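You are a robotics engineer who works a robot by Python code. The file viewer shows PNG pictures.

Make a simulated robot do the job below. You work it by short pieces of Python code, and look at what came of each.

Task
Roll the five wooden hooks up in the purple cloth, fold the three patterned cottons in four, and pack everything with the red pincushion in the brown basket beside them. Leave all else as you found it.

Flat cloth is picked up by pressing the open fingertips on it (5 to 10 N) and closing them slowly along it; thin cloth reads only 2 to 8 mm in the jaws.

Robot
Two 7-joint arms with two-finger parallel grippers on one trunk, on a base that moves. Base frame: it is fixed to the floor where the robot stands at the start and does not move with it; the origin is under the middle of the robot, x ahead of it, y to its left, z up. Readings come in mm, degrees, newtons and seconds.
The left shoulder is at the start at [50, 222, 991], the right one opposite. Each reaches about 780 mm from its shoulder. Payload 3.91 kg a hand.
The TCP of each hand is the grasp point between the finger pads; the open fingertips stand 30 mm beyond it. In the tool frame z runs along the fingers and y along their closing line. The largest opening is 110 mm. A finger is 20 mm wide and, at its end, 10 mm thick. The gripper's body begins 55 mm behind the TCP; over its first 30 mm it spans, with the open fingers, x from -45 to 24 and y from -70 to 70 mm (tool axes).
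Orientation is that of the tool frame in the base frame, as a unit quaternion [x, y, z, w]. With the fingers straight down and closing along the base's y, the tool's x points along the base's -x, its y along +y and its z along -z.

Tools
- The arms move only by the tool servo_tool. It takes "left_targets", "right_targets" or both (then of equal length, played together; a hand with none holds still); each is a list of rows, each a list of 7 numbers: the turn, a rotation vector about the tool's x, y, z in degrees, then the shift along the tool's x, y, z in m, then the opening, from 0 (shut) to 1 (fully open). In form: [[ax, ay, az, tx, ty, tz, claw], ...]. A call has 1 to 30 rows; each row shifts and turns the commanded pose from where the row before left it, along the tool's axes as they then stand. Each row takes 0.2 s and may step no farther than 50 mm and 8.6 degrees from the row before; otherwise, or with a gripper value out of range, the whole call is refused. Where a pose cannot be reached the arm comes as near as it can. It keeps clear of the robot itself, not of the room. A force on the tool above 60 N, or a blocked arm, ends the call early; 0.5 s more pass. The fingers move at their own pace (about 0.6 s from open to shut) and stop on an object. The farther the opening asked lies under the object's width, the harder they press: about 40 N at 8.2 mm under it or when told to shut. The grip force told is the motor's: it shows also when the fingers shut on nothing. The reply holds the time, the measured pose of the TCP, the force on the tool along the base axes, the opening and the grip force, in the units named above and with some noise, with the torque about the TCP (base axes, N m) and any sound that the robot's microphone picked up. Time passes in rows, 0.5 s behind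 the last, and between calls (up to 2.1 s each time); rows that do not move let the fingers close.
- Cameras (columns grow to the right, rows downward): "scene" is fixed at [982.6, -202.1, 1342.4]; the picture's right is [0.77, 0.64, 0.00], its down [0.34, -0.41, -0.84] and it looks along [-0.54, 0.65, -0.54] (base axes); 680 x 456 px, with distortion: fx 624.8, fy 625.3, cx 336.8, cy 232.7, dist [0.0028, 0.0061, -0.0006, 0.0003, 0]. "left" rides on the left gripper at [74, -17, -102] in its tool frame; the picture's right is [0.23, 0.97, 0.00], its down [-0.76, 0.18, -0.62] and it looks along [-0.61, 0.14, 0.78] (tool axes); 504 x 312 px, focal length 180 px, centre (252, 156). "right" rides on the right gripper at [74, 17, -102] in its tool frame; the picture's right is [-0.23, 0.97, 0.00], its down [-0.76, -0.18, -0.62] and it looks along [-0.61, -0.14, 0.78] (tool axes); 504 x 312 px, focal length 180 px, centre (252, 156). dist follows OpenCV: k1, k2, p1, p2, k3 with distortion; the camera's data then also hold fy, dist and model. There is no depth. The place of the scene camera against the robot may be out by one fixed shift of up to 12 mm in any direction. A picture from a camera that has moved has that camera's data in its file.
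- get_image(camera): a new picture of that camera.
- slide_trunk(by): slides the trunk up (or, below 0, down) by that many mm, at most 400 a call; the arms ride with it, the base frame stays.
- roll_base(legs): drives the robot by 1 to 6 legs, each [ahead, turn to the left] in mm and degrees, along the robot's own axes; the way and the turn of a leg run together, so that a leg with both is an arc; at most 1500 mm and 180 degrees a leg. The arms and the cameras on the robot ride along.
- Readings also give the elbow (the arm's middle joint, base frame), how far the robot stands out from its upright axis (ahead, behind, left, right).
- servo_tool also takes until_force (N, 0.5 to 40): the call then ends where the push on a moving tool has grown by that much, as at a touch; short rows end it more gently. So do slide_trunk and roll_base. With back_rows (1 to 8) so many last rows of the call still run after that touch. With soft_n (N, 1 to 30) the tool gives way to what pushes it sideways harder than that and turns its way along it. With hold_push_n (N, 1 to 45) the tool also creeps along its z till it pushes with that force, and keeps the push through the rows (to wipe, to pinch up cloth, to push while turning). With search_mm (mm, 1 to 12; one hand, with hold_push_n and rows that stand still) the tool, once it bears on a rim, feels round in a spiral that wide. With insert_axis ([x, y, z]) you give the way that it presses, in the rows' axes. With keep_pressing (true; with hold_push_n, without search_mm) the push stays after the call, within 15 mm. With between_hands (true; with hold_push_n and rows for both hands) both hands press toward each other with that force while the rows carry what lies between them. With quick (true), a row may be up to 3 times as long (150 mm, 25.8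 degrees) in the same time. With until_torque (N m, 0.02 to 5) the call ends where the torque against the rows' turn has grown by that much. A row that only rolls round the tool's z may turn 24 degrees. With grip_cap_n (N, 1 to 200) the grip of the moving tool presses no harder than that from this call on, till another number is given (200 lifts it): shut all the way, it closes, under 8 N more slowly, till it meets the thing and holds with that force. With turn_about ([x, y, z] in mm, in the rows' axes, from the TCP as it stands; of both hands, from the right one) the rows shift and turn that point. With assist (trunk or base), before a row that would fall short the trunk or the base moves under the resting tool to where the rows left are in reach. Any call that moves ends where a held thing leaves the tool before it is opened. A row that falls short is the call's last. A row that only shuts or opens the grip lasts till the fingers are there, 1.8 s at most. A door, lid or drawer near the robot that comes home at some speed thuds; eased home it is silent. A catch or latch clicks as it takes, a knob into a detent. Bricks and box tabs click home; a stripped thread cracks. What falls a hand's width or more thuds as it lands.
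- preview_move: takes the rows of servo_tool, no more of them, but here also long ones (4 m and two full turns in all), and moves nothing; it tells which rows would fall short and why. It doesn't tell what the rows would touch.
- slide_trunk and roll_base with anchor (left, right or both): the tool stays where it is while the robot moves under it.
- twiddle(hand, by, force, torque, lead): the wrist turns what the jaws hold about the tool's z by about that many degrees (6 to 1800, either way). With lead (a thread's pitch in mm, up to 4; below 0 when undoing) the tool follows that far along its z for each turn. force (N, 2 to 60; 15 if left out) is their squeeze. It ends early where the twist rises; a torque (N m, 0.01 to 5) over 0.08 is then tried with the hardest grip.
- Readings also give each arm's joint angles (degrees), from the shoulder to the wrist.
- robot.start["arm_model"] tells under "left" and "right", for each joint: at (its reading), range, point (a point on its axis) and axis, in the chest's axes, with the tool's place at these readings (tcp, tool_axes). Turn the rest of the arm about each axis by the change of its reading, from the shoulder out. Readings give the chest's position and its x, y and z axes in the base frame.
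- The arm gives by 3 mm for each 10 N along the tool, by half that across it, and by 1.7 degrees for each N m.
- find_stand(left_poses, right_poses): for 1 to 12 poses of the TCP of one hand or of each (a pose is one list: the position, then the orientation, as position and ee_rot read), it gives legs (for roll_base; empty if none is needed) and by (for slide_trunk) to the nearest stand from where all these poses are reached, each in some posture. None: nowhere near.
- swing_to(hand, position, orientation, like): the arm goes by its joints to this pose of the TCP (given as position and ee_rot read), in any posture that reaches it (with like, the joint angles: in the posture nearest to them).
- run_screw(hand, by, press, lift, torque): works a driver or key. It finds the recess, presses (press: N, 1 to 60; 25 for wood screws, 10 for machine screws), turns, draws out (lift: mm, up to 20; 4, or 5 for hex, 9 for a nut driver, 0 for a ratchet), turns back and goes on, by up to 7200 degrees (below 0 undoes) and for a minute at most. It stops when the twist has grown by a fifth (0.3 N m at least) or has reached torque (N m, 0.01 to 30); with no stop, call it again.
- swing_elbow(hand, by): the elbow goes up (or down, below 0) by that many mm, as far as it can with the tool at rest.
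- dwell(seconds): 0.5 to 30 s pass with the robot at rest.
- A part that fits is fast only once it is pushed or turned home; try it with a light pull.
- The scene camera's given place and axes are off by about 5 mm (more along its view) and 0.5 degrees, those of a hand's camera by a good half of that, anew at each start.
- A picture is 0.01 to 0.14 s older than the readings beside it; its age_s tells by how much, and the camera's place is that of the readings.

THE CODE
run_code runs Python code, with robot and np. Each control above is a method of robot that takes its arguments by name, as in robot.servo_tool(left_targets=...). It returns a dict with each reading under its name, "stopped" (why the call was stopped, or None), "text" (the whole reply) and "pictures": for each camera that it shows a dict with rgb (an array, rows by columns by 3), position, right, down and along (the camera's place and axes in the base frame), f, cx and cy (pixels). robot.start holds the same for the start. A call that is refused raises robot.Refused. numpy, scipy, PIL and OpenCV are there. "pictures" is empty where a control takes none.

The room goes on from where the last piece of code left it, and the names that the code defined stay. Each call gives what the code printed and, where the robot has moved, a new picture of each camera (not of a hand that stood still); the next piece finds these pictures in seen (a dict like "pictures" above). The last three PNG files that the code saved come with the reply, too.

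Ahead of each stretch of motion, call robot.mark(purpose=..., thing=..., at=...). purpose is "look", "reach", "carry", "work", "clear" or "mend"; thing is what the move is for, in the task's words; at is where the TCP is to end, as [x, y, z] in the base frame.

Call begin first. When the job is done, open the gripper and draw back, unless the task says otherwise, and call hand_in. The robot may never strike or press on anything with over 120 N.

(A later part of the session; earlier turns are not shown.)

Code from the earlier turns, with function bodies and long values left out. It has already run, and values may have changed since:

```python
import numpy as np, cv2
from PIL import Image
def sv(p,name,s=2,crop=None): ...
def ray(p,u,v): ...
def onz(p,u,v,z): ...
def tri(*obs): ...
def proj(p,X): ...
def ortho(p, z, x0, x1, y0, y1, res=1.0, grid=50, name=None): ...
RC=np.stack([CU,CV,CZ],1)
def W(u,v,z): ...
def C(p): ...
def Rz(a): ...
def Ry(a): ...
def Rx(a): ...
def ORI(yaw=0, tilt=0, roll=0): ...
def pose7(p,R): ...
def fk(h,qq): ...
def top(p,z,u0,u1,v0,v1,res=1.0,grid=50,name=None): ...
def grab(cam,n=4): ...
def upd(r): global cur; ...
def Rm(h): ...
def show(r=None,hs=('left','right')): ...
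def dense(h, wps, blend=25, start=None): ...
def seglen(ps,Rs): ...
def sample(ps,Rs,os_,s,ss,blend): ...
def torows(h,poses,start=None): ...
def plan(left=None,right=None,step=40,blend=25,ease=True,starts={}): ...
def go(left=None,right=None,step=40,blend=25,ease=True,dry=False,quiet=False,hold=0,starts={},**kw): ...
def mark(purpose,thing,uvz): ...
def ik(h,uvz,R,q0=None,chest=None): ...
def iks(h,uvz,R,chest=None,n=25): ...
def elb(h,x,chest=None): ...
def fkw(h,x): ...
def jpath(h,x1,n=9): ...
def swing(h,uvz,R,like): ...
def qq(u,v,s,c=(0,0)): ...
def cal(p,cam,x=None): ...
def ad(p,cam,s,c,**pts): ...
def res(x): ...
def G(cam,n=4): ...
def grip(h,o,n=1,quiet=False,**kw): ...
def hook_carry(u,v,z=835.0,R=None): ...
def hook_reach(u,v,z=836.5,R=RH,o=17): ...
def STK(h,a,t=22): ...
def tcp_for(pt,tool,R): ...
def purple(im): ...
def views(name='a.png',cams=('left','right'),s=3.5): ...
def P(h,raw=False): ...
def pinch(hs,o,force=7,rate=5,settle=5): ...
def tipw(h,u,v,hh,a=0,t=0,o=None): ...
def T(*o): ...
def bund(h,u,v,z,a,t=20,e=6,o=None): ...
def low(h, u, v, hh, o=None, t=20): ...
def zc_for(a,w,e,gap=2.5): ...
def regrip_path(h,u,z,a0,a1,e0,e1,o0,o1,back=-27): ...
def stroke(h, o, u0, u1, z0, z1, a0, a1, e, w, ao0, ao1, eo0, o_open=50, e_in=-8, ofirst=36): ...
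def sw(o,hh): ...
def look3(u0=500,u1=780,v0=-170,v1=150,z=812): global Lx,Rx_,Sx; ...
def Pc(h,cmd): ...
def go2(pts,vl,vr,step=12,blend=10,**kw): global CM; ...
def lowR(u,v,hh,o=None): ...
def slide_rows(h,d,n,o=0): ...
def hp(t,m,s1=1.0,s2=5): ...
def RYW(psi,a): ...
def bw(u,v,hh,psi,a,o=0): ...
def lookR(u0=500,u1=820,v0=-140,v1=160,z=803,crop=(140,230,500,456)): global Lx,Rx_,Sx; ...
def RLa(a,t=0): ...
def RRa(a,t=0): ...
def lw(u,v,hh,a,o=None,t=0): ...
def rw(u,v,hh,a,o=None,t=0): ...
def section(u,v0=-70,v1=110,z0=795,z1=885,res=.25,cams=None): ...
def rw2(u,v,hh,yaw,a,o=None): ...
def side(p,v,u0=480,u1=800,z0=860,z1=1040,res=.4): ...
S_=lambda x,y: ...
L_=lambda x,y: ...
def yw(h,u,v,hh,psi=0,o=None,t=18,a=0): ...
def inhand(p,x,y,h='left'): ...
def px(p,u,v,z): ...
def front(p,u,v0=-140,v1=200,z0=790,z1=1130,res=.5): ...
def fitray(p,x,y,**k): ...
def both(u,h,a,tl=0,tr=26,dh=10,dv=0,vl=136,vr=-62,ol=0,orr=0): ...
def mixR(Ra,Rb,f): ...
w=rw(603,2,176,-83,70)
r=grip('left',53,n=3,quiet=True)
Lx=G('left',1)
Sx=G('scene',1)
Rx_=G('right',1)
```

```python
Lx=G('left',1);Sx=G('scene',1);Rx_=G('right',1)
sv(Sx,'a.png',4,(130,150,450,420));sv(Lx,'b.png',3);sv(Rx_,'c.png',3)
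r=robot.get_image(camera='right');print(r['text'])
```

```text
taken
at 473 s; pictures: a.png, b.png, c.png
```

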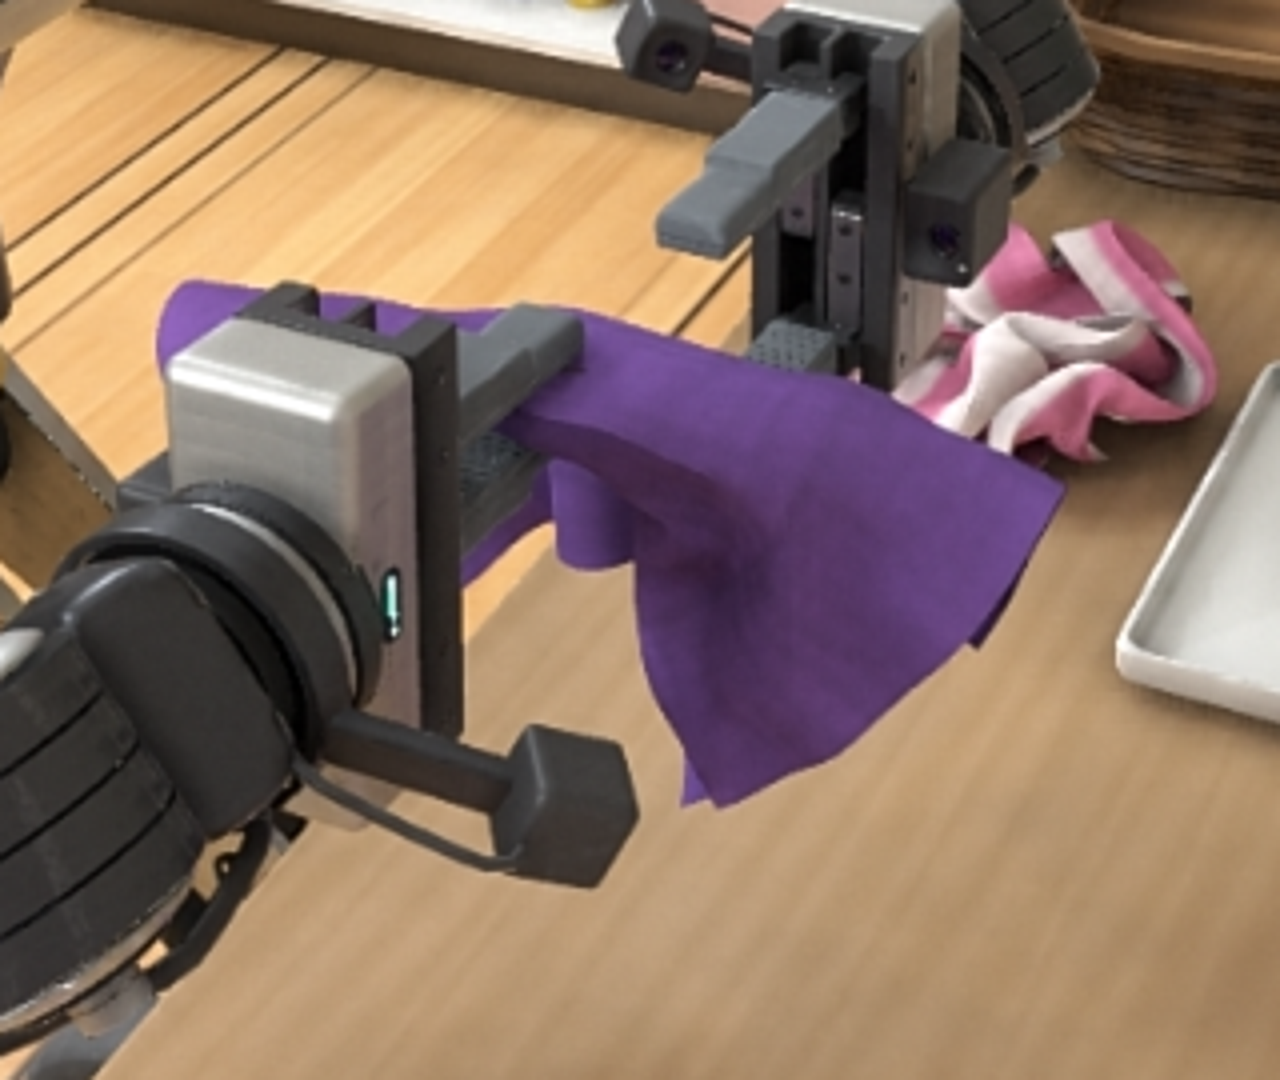

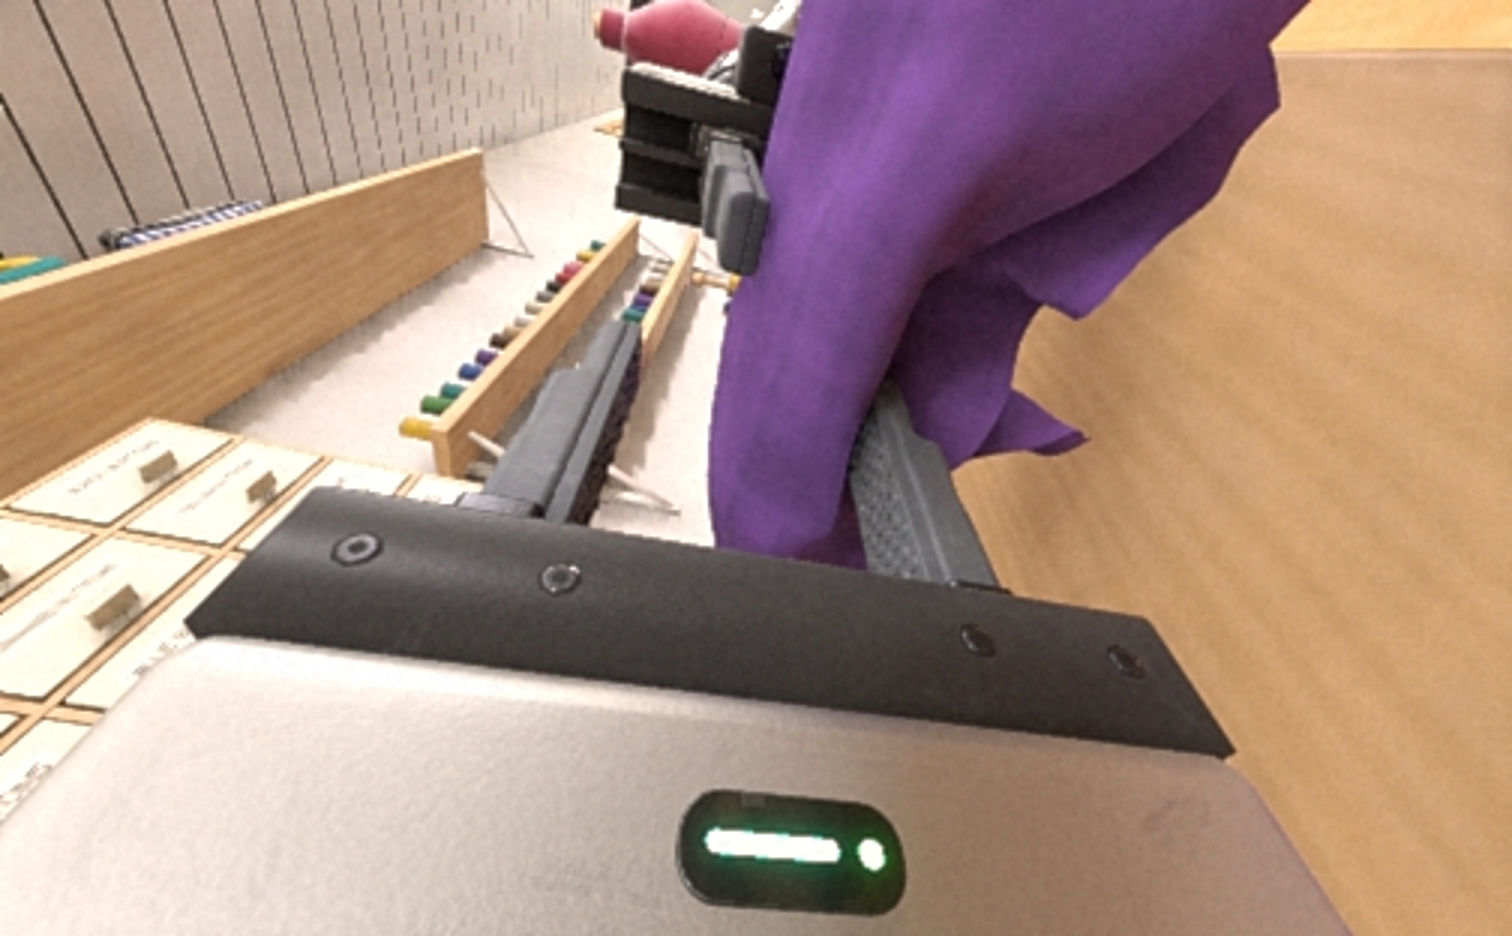

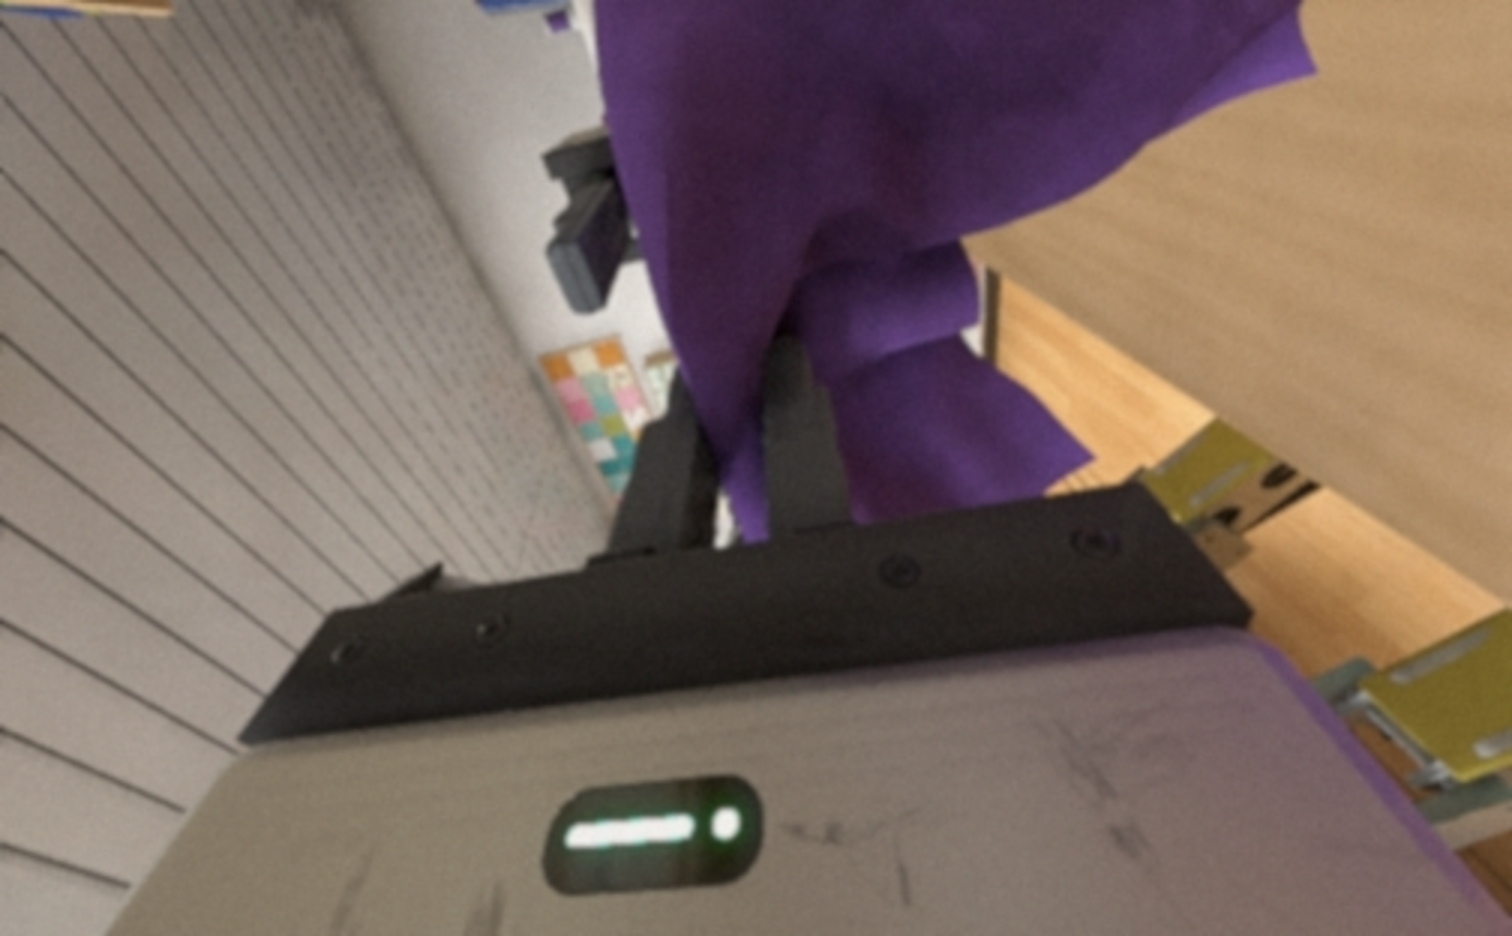

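```python
def xsec(u,v0=-80,v1=90,z0=900,z1=1030,res=.25,cams=None):
    out=[]
    for p in cams or (Lx,Rx_,Sx):
        vs=np.arange(v1,v0,-res);zs=np.arange(z1,z0,-res);V,Z=np.meshgrid(vs,zs)
        X=np.stack([np.full(V.size,u),V.ravel(),Z.ravel()],-1)@RC.T
        uv,zz=proj(p,X);uv[zz<1]=-100;m=uv.reshape(*V.shape,2).astype(np.float32)
        im=cv2.remap(np.ascontiguousarray(p['rgb']).astype(np.uint8),m[...,0],m[...,1],cv2.INTER_CUBIC);ov=im.copy()
        for z in range(z0+10,z1,10): cv2.line(ov,(0,int((z1-z)/res)),(im.shape[1],int((z1-z)/res)),(0,255,255))
        for v in range(v0+10,v1,10): cv2.line(ov,(int((v1-v)/res),0),(int((v1-v)/res),im.shape[0]),(0,255,255))
        im=cv2.addWeighted(ov,.25,im,.75,0)
        for z in range(z0+10,z1,10): cv2.putText(im,str(z),(2,int((z1-z)/res)+4),0,.4,(255,255,0),1)
        for v in range(v0+10,v1,10): cv2.putText(im,str(v),(int((v1-v)/res)-8,12),0,.35,(255,255,0),1)
        out.append(im)
    return np.hstack(out)
Image.fromarray(np.vstack([xsec(637,-70,80),xsec(603,-70,80)])).save('a.png')
r=upd(robot.dwell(seconds=0.5));show(r);print(C(Lx['position']),C(Rx_['position']))
```

```text
left uvz [636.7  47.2 978. ] z [-0.   -1.    0.05] y [-0.   -0.05 -1.  ] F [-0.4 -6.1  2.4] w 58.8 g 0.1 q [65, 32, -63, 105, 135, -28, 32] el [503. 481. 890.]
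right uvz [602.7 -28.1 979.5] z [-0.01  0.99 -0.12] y [-0.   -0.12 -0.99] F [-2.5 -1.1 -0.8] w 13.7 g 5.3 q [40, 56, -23, 112, 138, -64, -144] el [ 384. -350.  872.]
  > stops so far: 2, the hardest at 92 N
t 473.3 chest [211. 117. 991.]
[563.44917982 149.24074922 986.69472699] [ 675.02470639 -130.85621032  974.03860578]
at 473 s; pictures: scene, right, a.png
```

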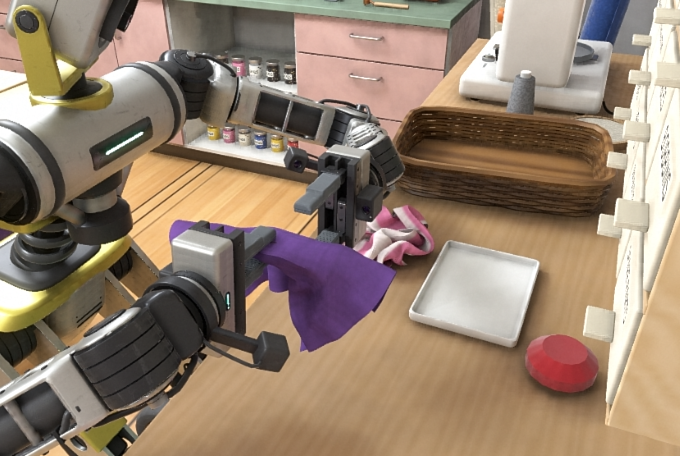

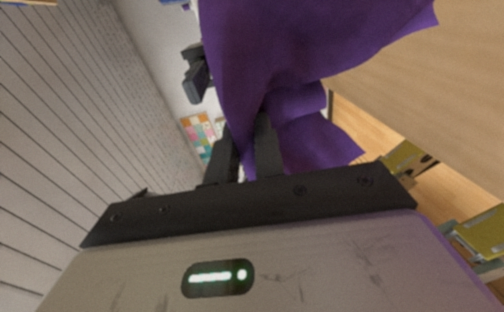

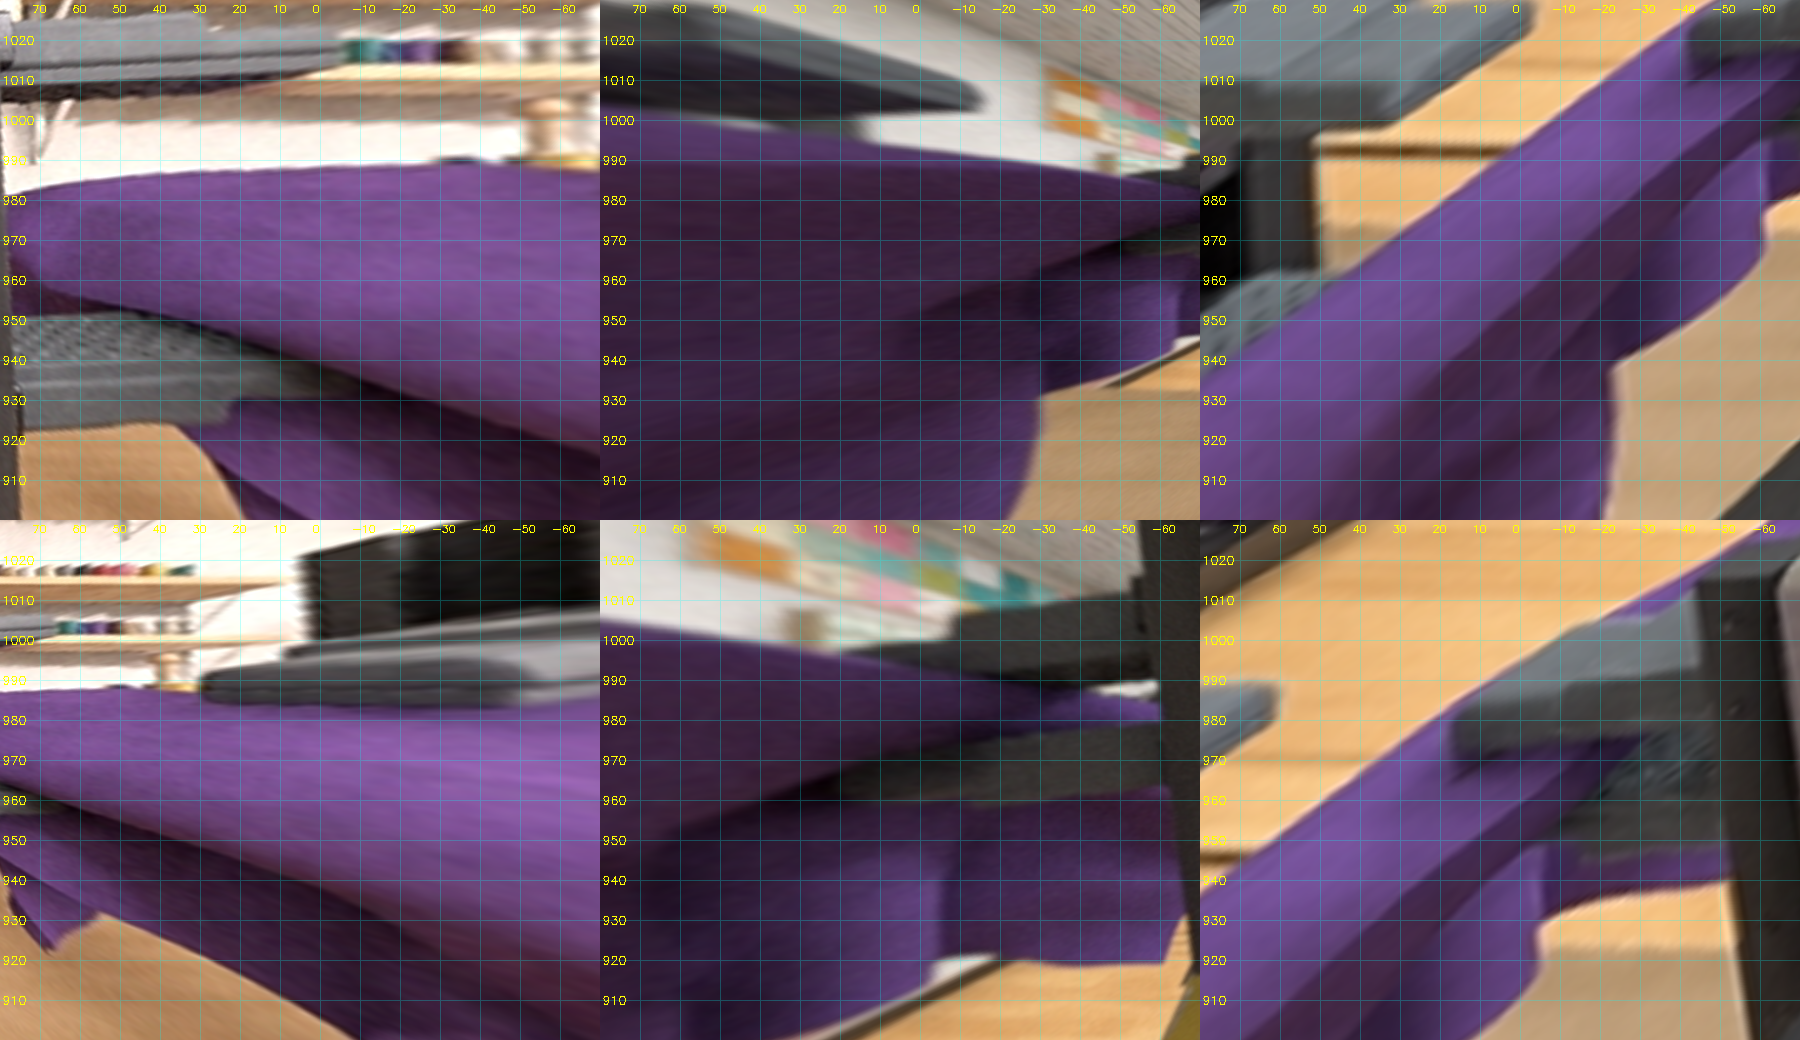

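```python
w=lw(638,-2,181,88,58)
mark('mend','wooden hooks in the purple cloth',lw(638,-28,184,88,58)[0])
go(left=[lw(638,8,178,90,58),w],step=6,until_force=6,hold=1);show(None,('right',))
Lx=G('left',1);Sx=G('scene',1);Rx_=G('right',1)
sv(Sx,'a.png',4,(130,150,450,420));sv(Lx,'b.png',3);sv(Rx_,'c.png',3)
```

```text
left uvz [637.4  28.2 982.9] z [ 0.   -1.   -0.03] y [-0.    0.03 -1.  ] F [ 0.  -5.4  1.7] w 59.1 g 0.1 q [73, 30, -70, 104, 131, -26, 39] el [519. 473. 921.]
  > left joints allow a turn about the tool's z of: [220.0, -150.0]
  > stops so far: 2, the hardest at 92 N
t 475.0 chest [211. 117. 991.]
right uvz [602.6 -28.2 979.6] z [-0.01  0.99 -0.12] y [-0.   -0.12 -0.99] F [-2.7 -1.6 -0.6] w 13.7 g 5.3 q [40, 56, -23, 112, 138, -64, -144] el [ 384. -350.  872.]
  > left joints allow a turn about the tool's z of: [220.0, -150.0]
  > stops so far: 2, the hardest at 92 N
t 475.0 chest [211. 117. 991.]
at 475 s; pictures: scene, left, a.png, b.png, c.png
```

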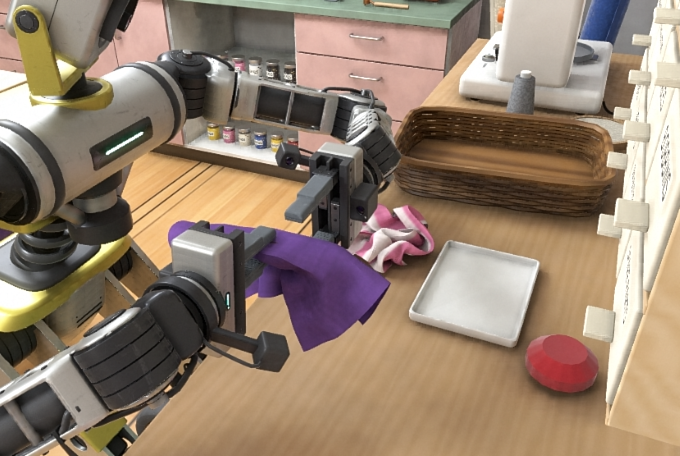

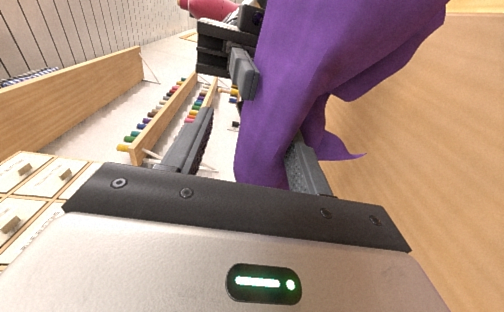

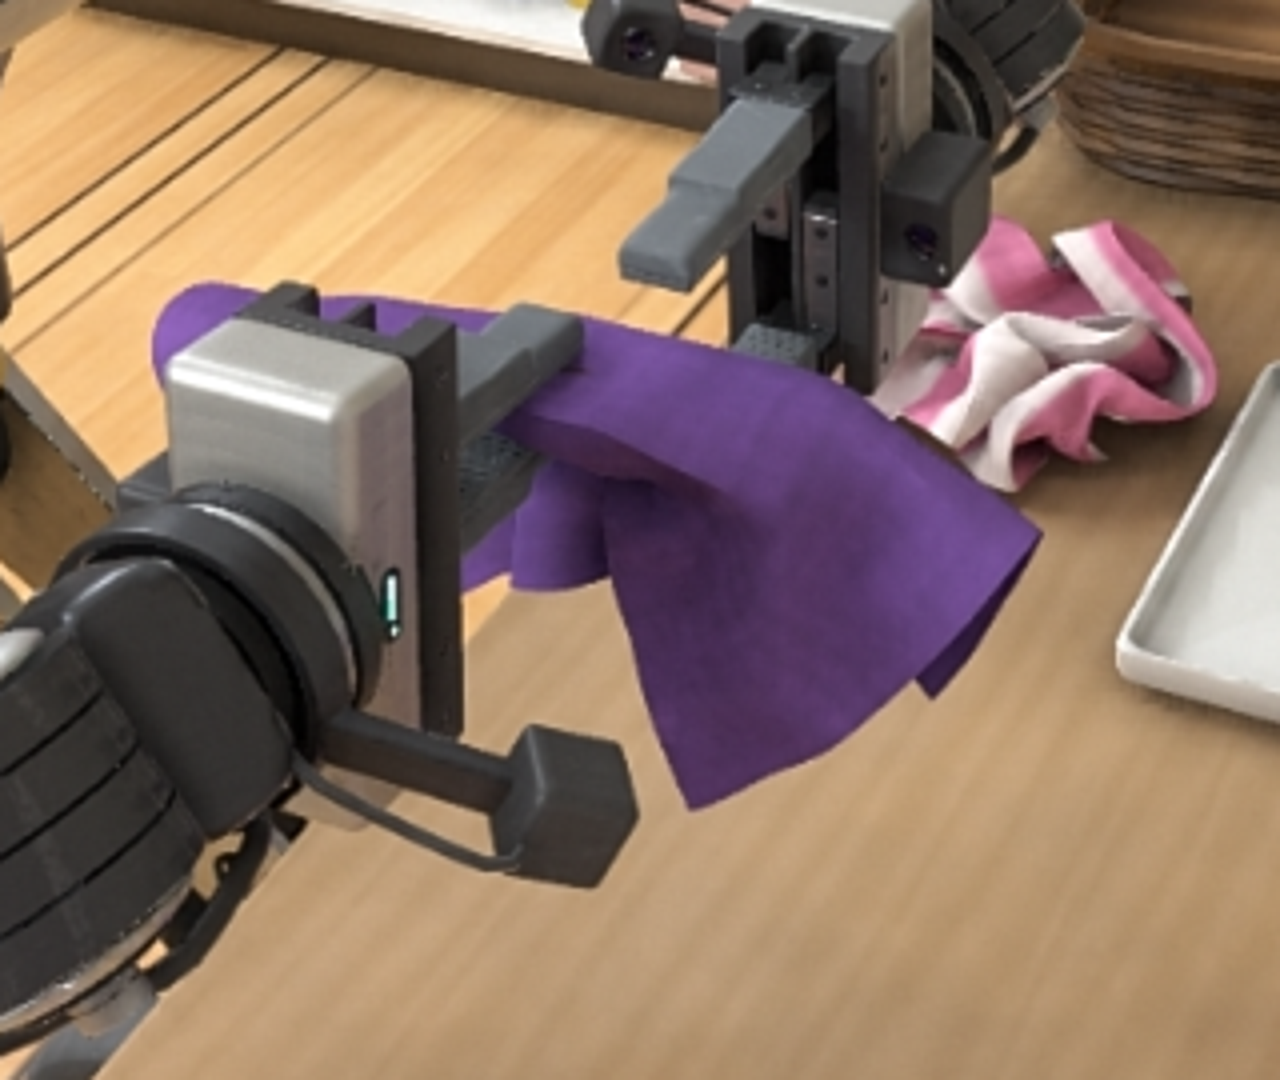

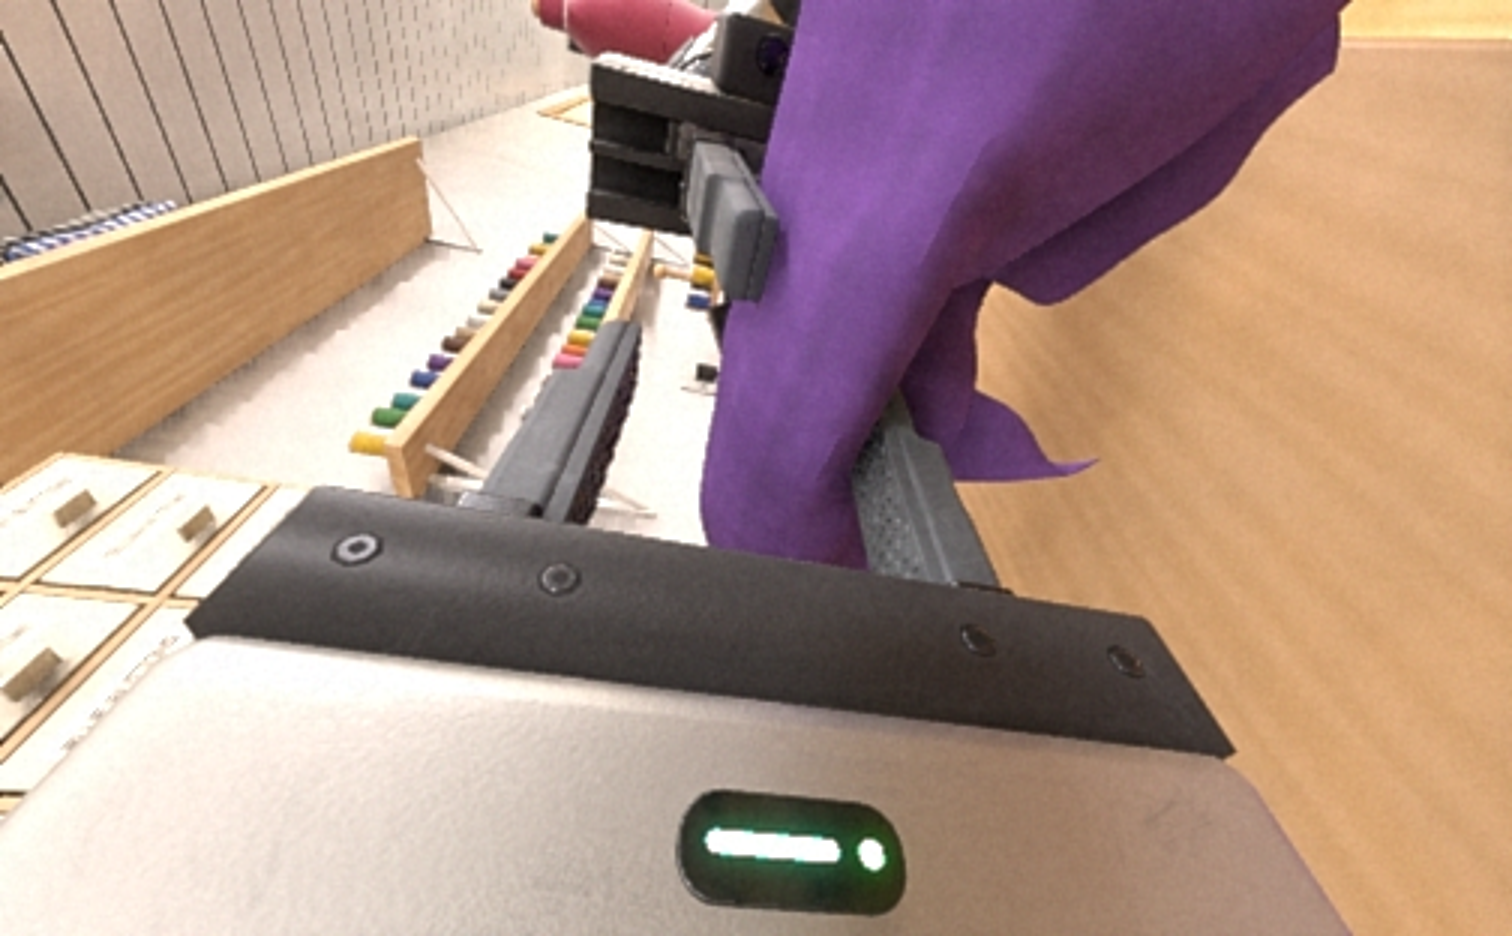

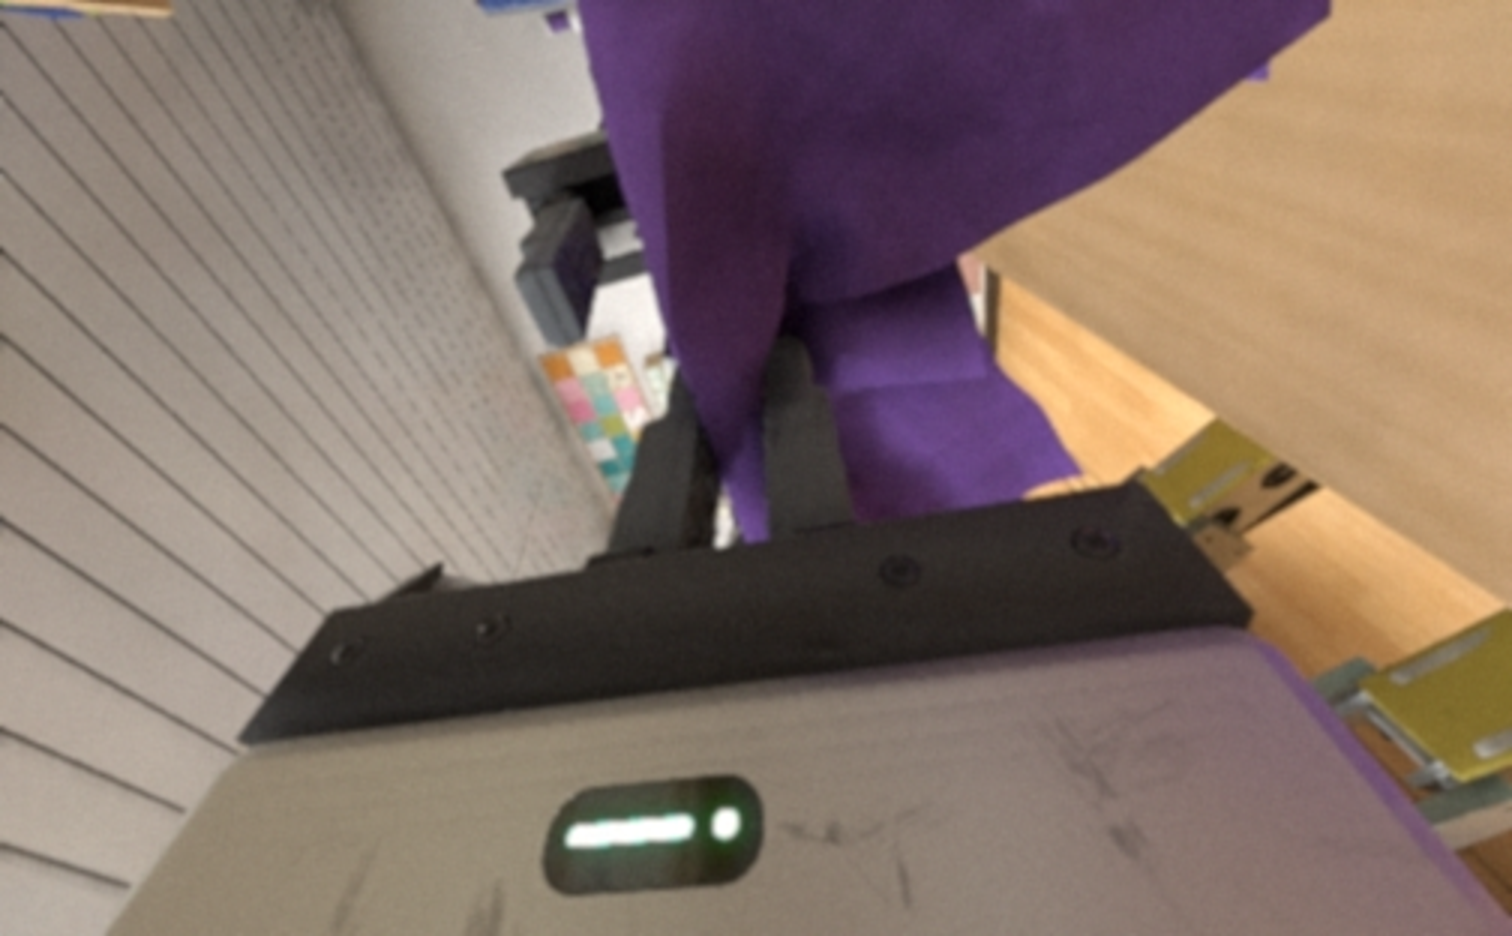

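```python
go(left=[lw(638,-8,184.5,88,44)],step=5,hold=1,quiet=True,grip_cap_n=4)
grip('left',27,n=2);show(None,('right',))
Lx=G('left',1);Sx=G('scene',1);Rx_=G('right',1)
sv(Sx,'a.png',4,(130,150,450,420));sv(Lx,'b.png',3);sv(Rx_,'c.png',3)
```

```text
left uvz [638.8  22.4 986. ] z [-0.01 -1.   -0.04] y [ 0.    0.04 -1.  ] F [ 1.1 -4.5  1.4] w 27.2 g 0.9 q [74, 29, -70, 102, 131, -27, 40] el [522. 467. 924.]
  > left joints allow a turn about the tool's z of: [230.0, -150.0]
  > stops so far: 2, the hardest at 92 N
t 478.5 chest [211. 117. 991.]
right uvz [602.7 -28.4 979.9] z [-0.01  0.99 -0.12] y [-0.   -0.12 -0.99] F [-2.1 -1.5  0.3] w 13.7 g 4.9 q [40, 56, -23, 112, 138, -64, -144] el [ 384. -350.  872.]
  > left joints allow a turn about the tool's z of: [230.0, -150.0]
  > stops so far: 2, the hardest at 92 N
t 478.5 chest [211. 117. 991.]
at 479 s; pictures: scene, left, a.png, b.png, c.png
```

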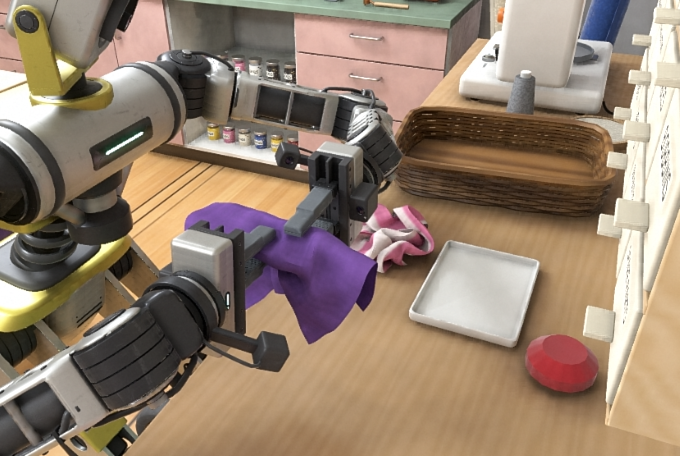

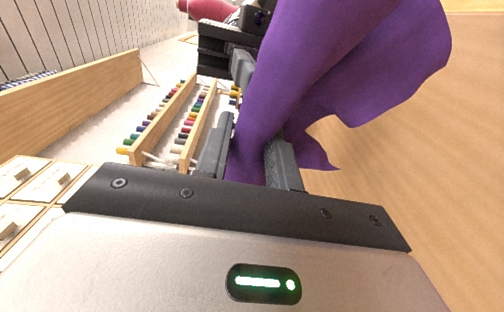

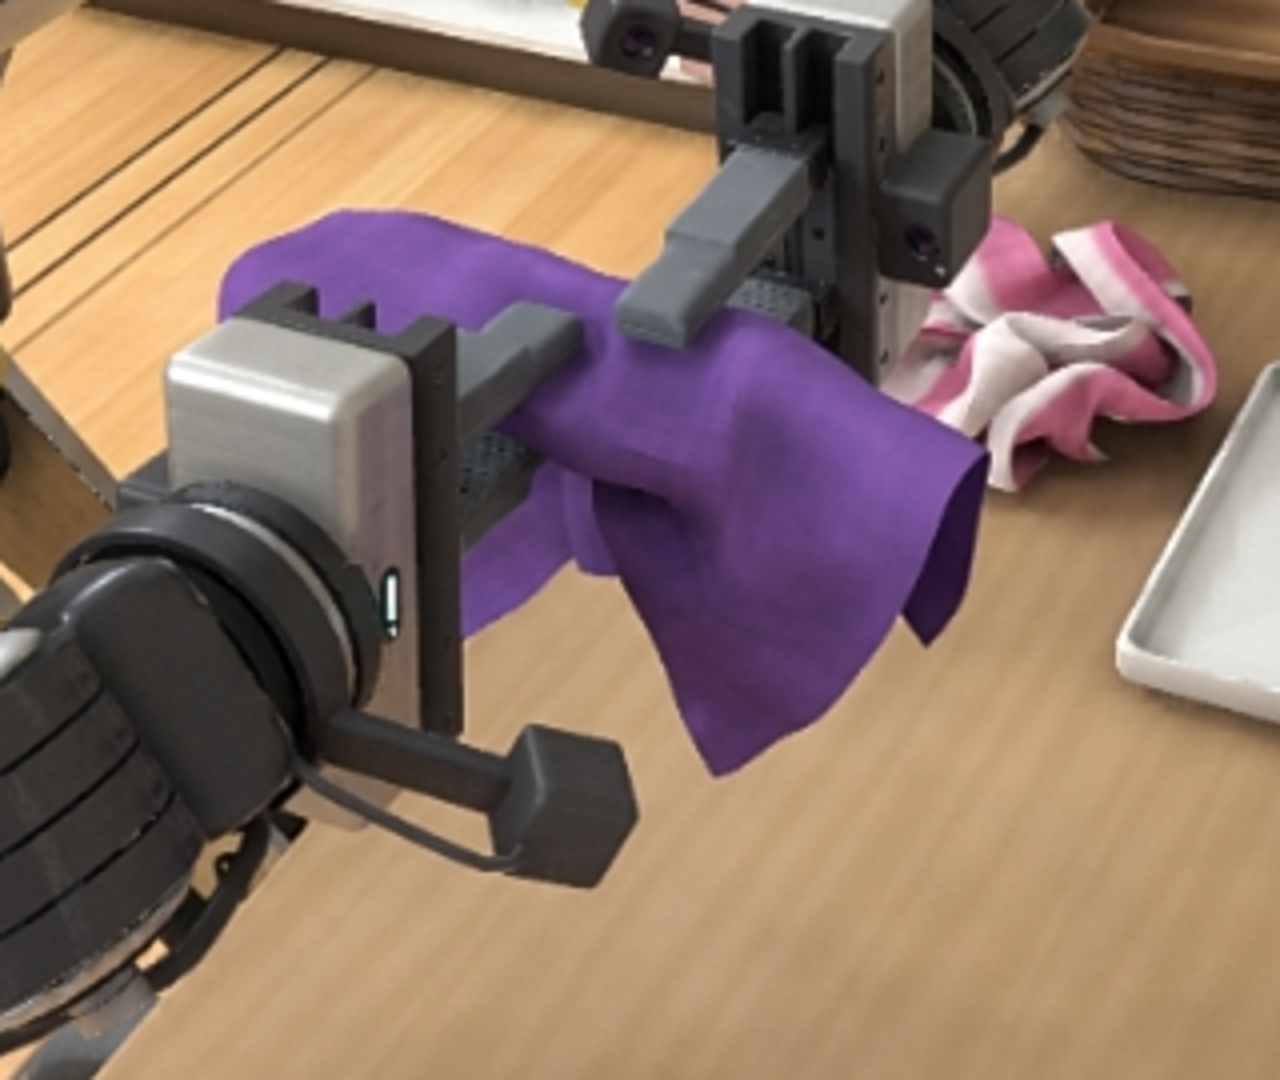

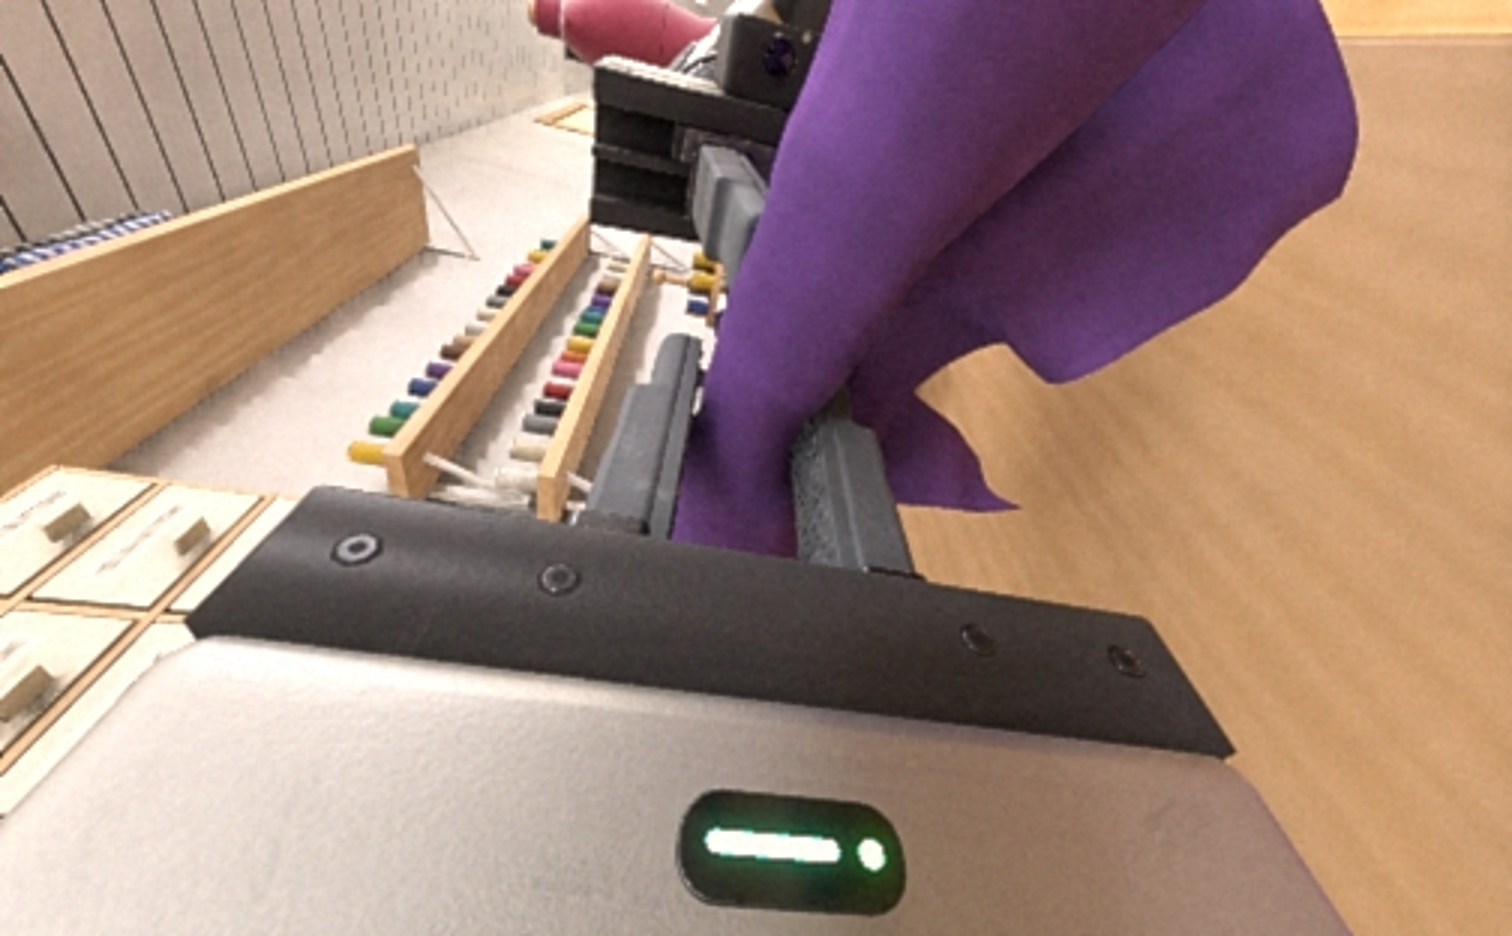

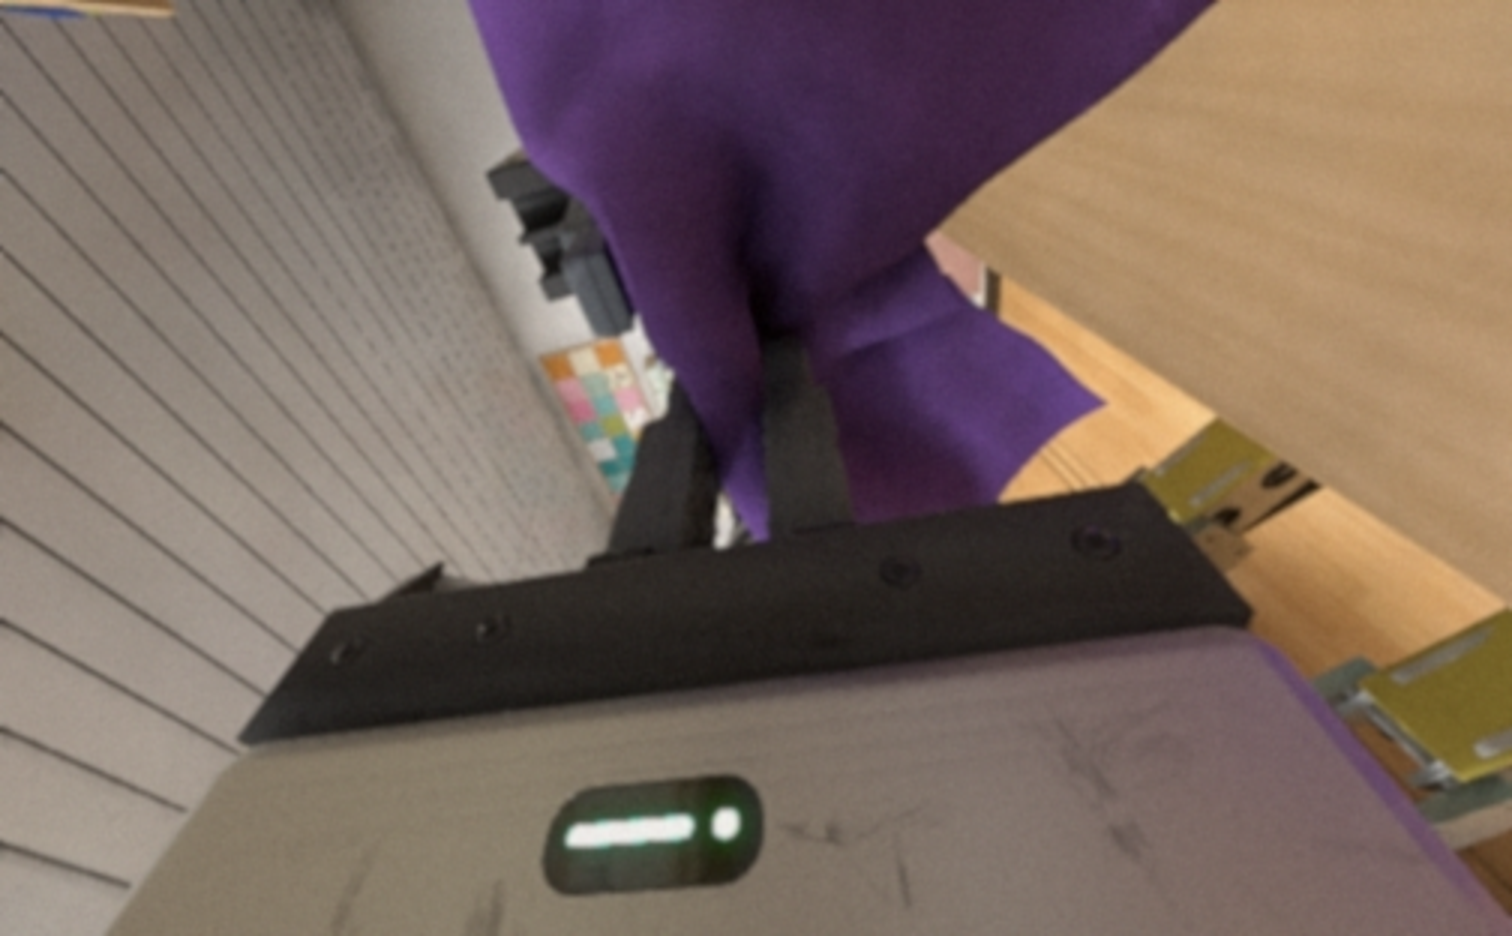

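```python
grip('left',10,n=1,grip_cap_n=3);show(None,('right',))
Lx=G('left',1);Sx=G('scene',1);Rx_=G('right',1)
sv(Sx,'a.png',4,(130,150,450,420));sv(Lx,'b.png',3)
Image.fromarray(np.vstack([xsec(637,-70,80),xsec(603,-70,80)])).save('c.png')
```

```text
left uvz [639.3  22.8 985.5] z [-0.   -1.   -0.04] y [ 0.01  0.04 -1.  ] F [ 2.2 -3.7  2.8] w 18.8 g 4.7 q [74, 29, -70, 102, 131, -27, 40] el [522. 468. 925.]
  > left joints allow a turn about the tool's z of: [230.0, -150.0]
  > stops so far: 2, the hardest at 92 N
t 480.6 chest [211. 117. 991.]
right uvz [602.4 -28.9 981. ] z [-0.    0.99 -0.12] y [-0.   -0.12 -0.99] F [-3.8 -3.   2.5] w 14.0 g 5.8 q [40, 57, -23, 112, 138, -64, -144] el [ 384. -350.  872.]
  > left joints allow a turn about the tool's z of: [230.0, -150.0]
  > stops so far: 2, the hardest at 92 N
t 480.6 chest [211. 117. 991.]
at 481 s; pictures: scene, left, a.png, b.png, c.png
```

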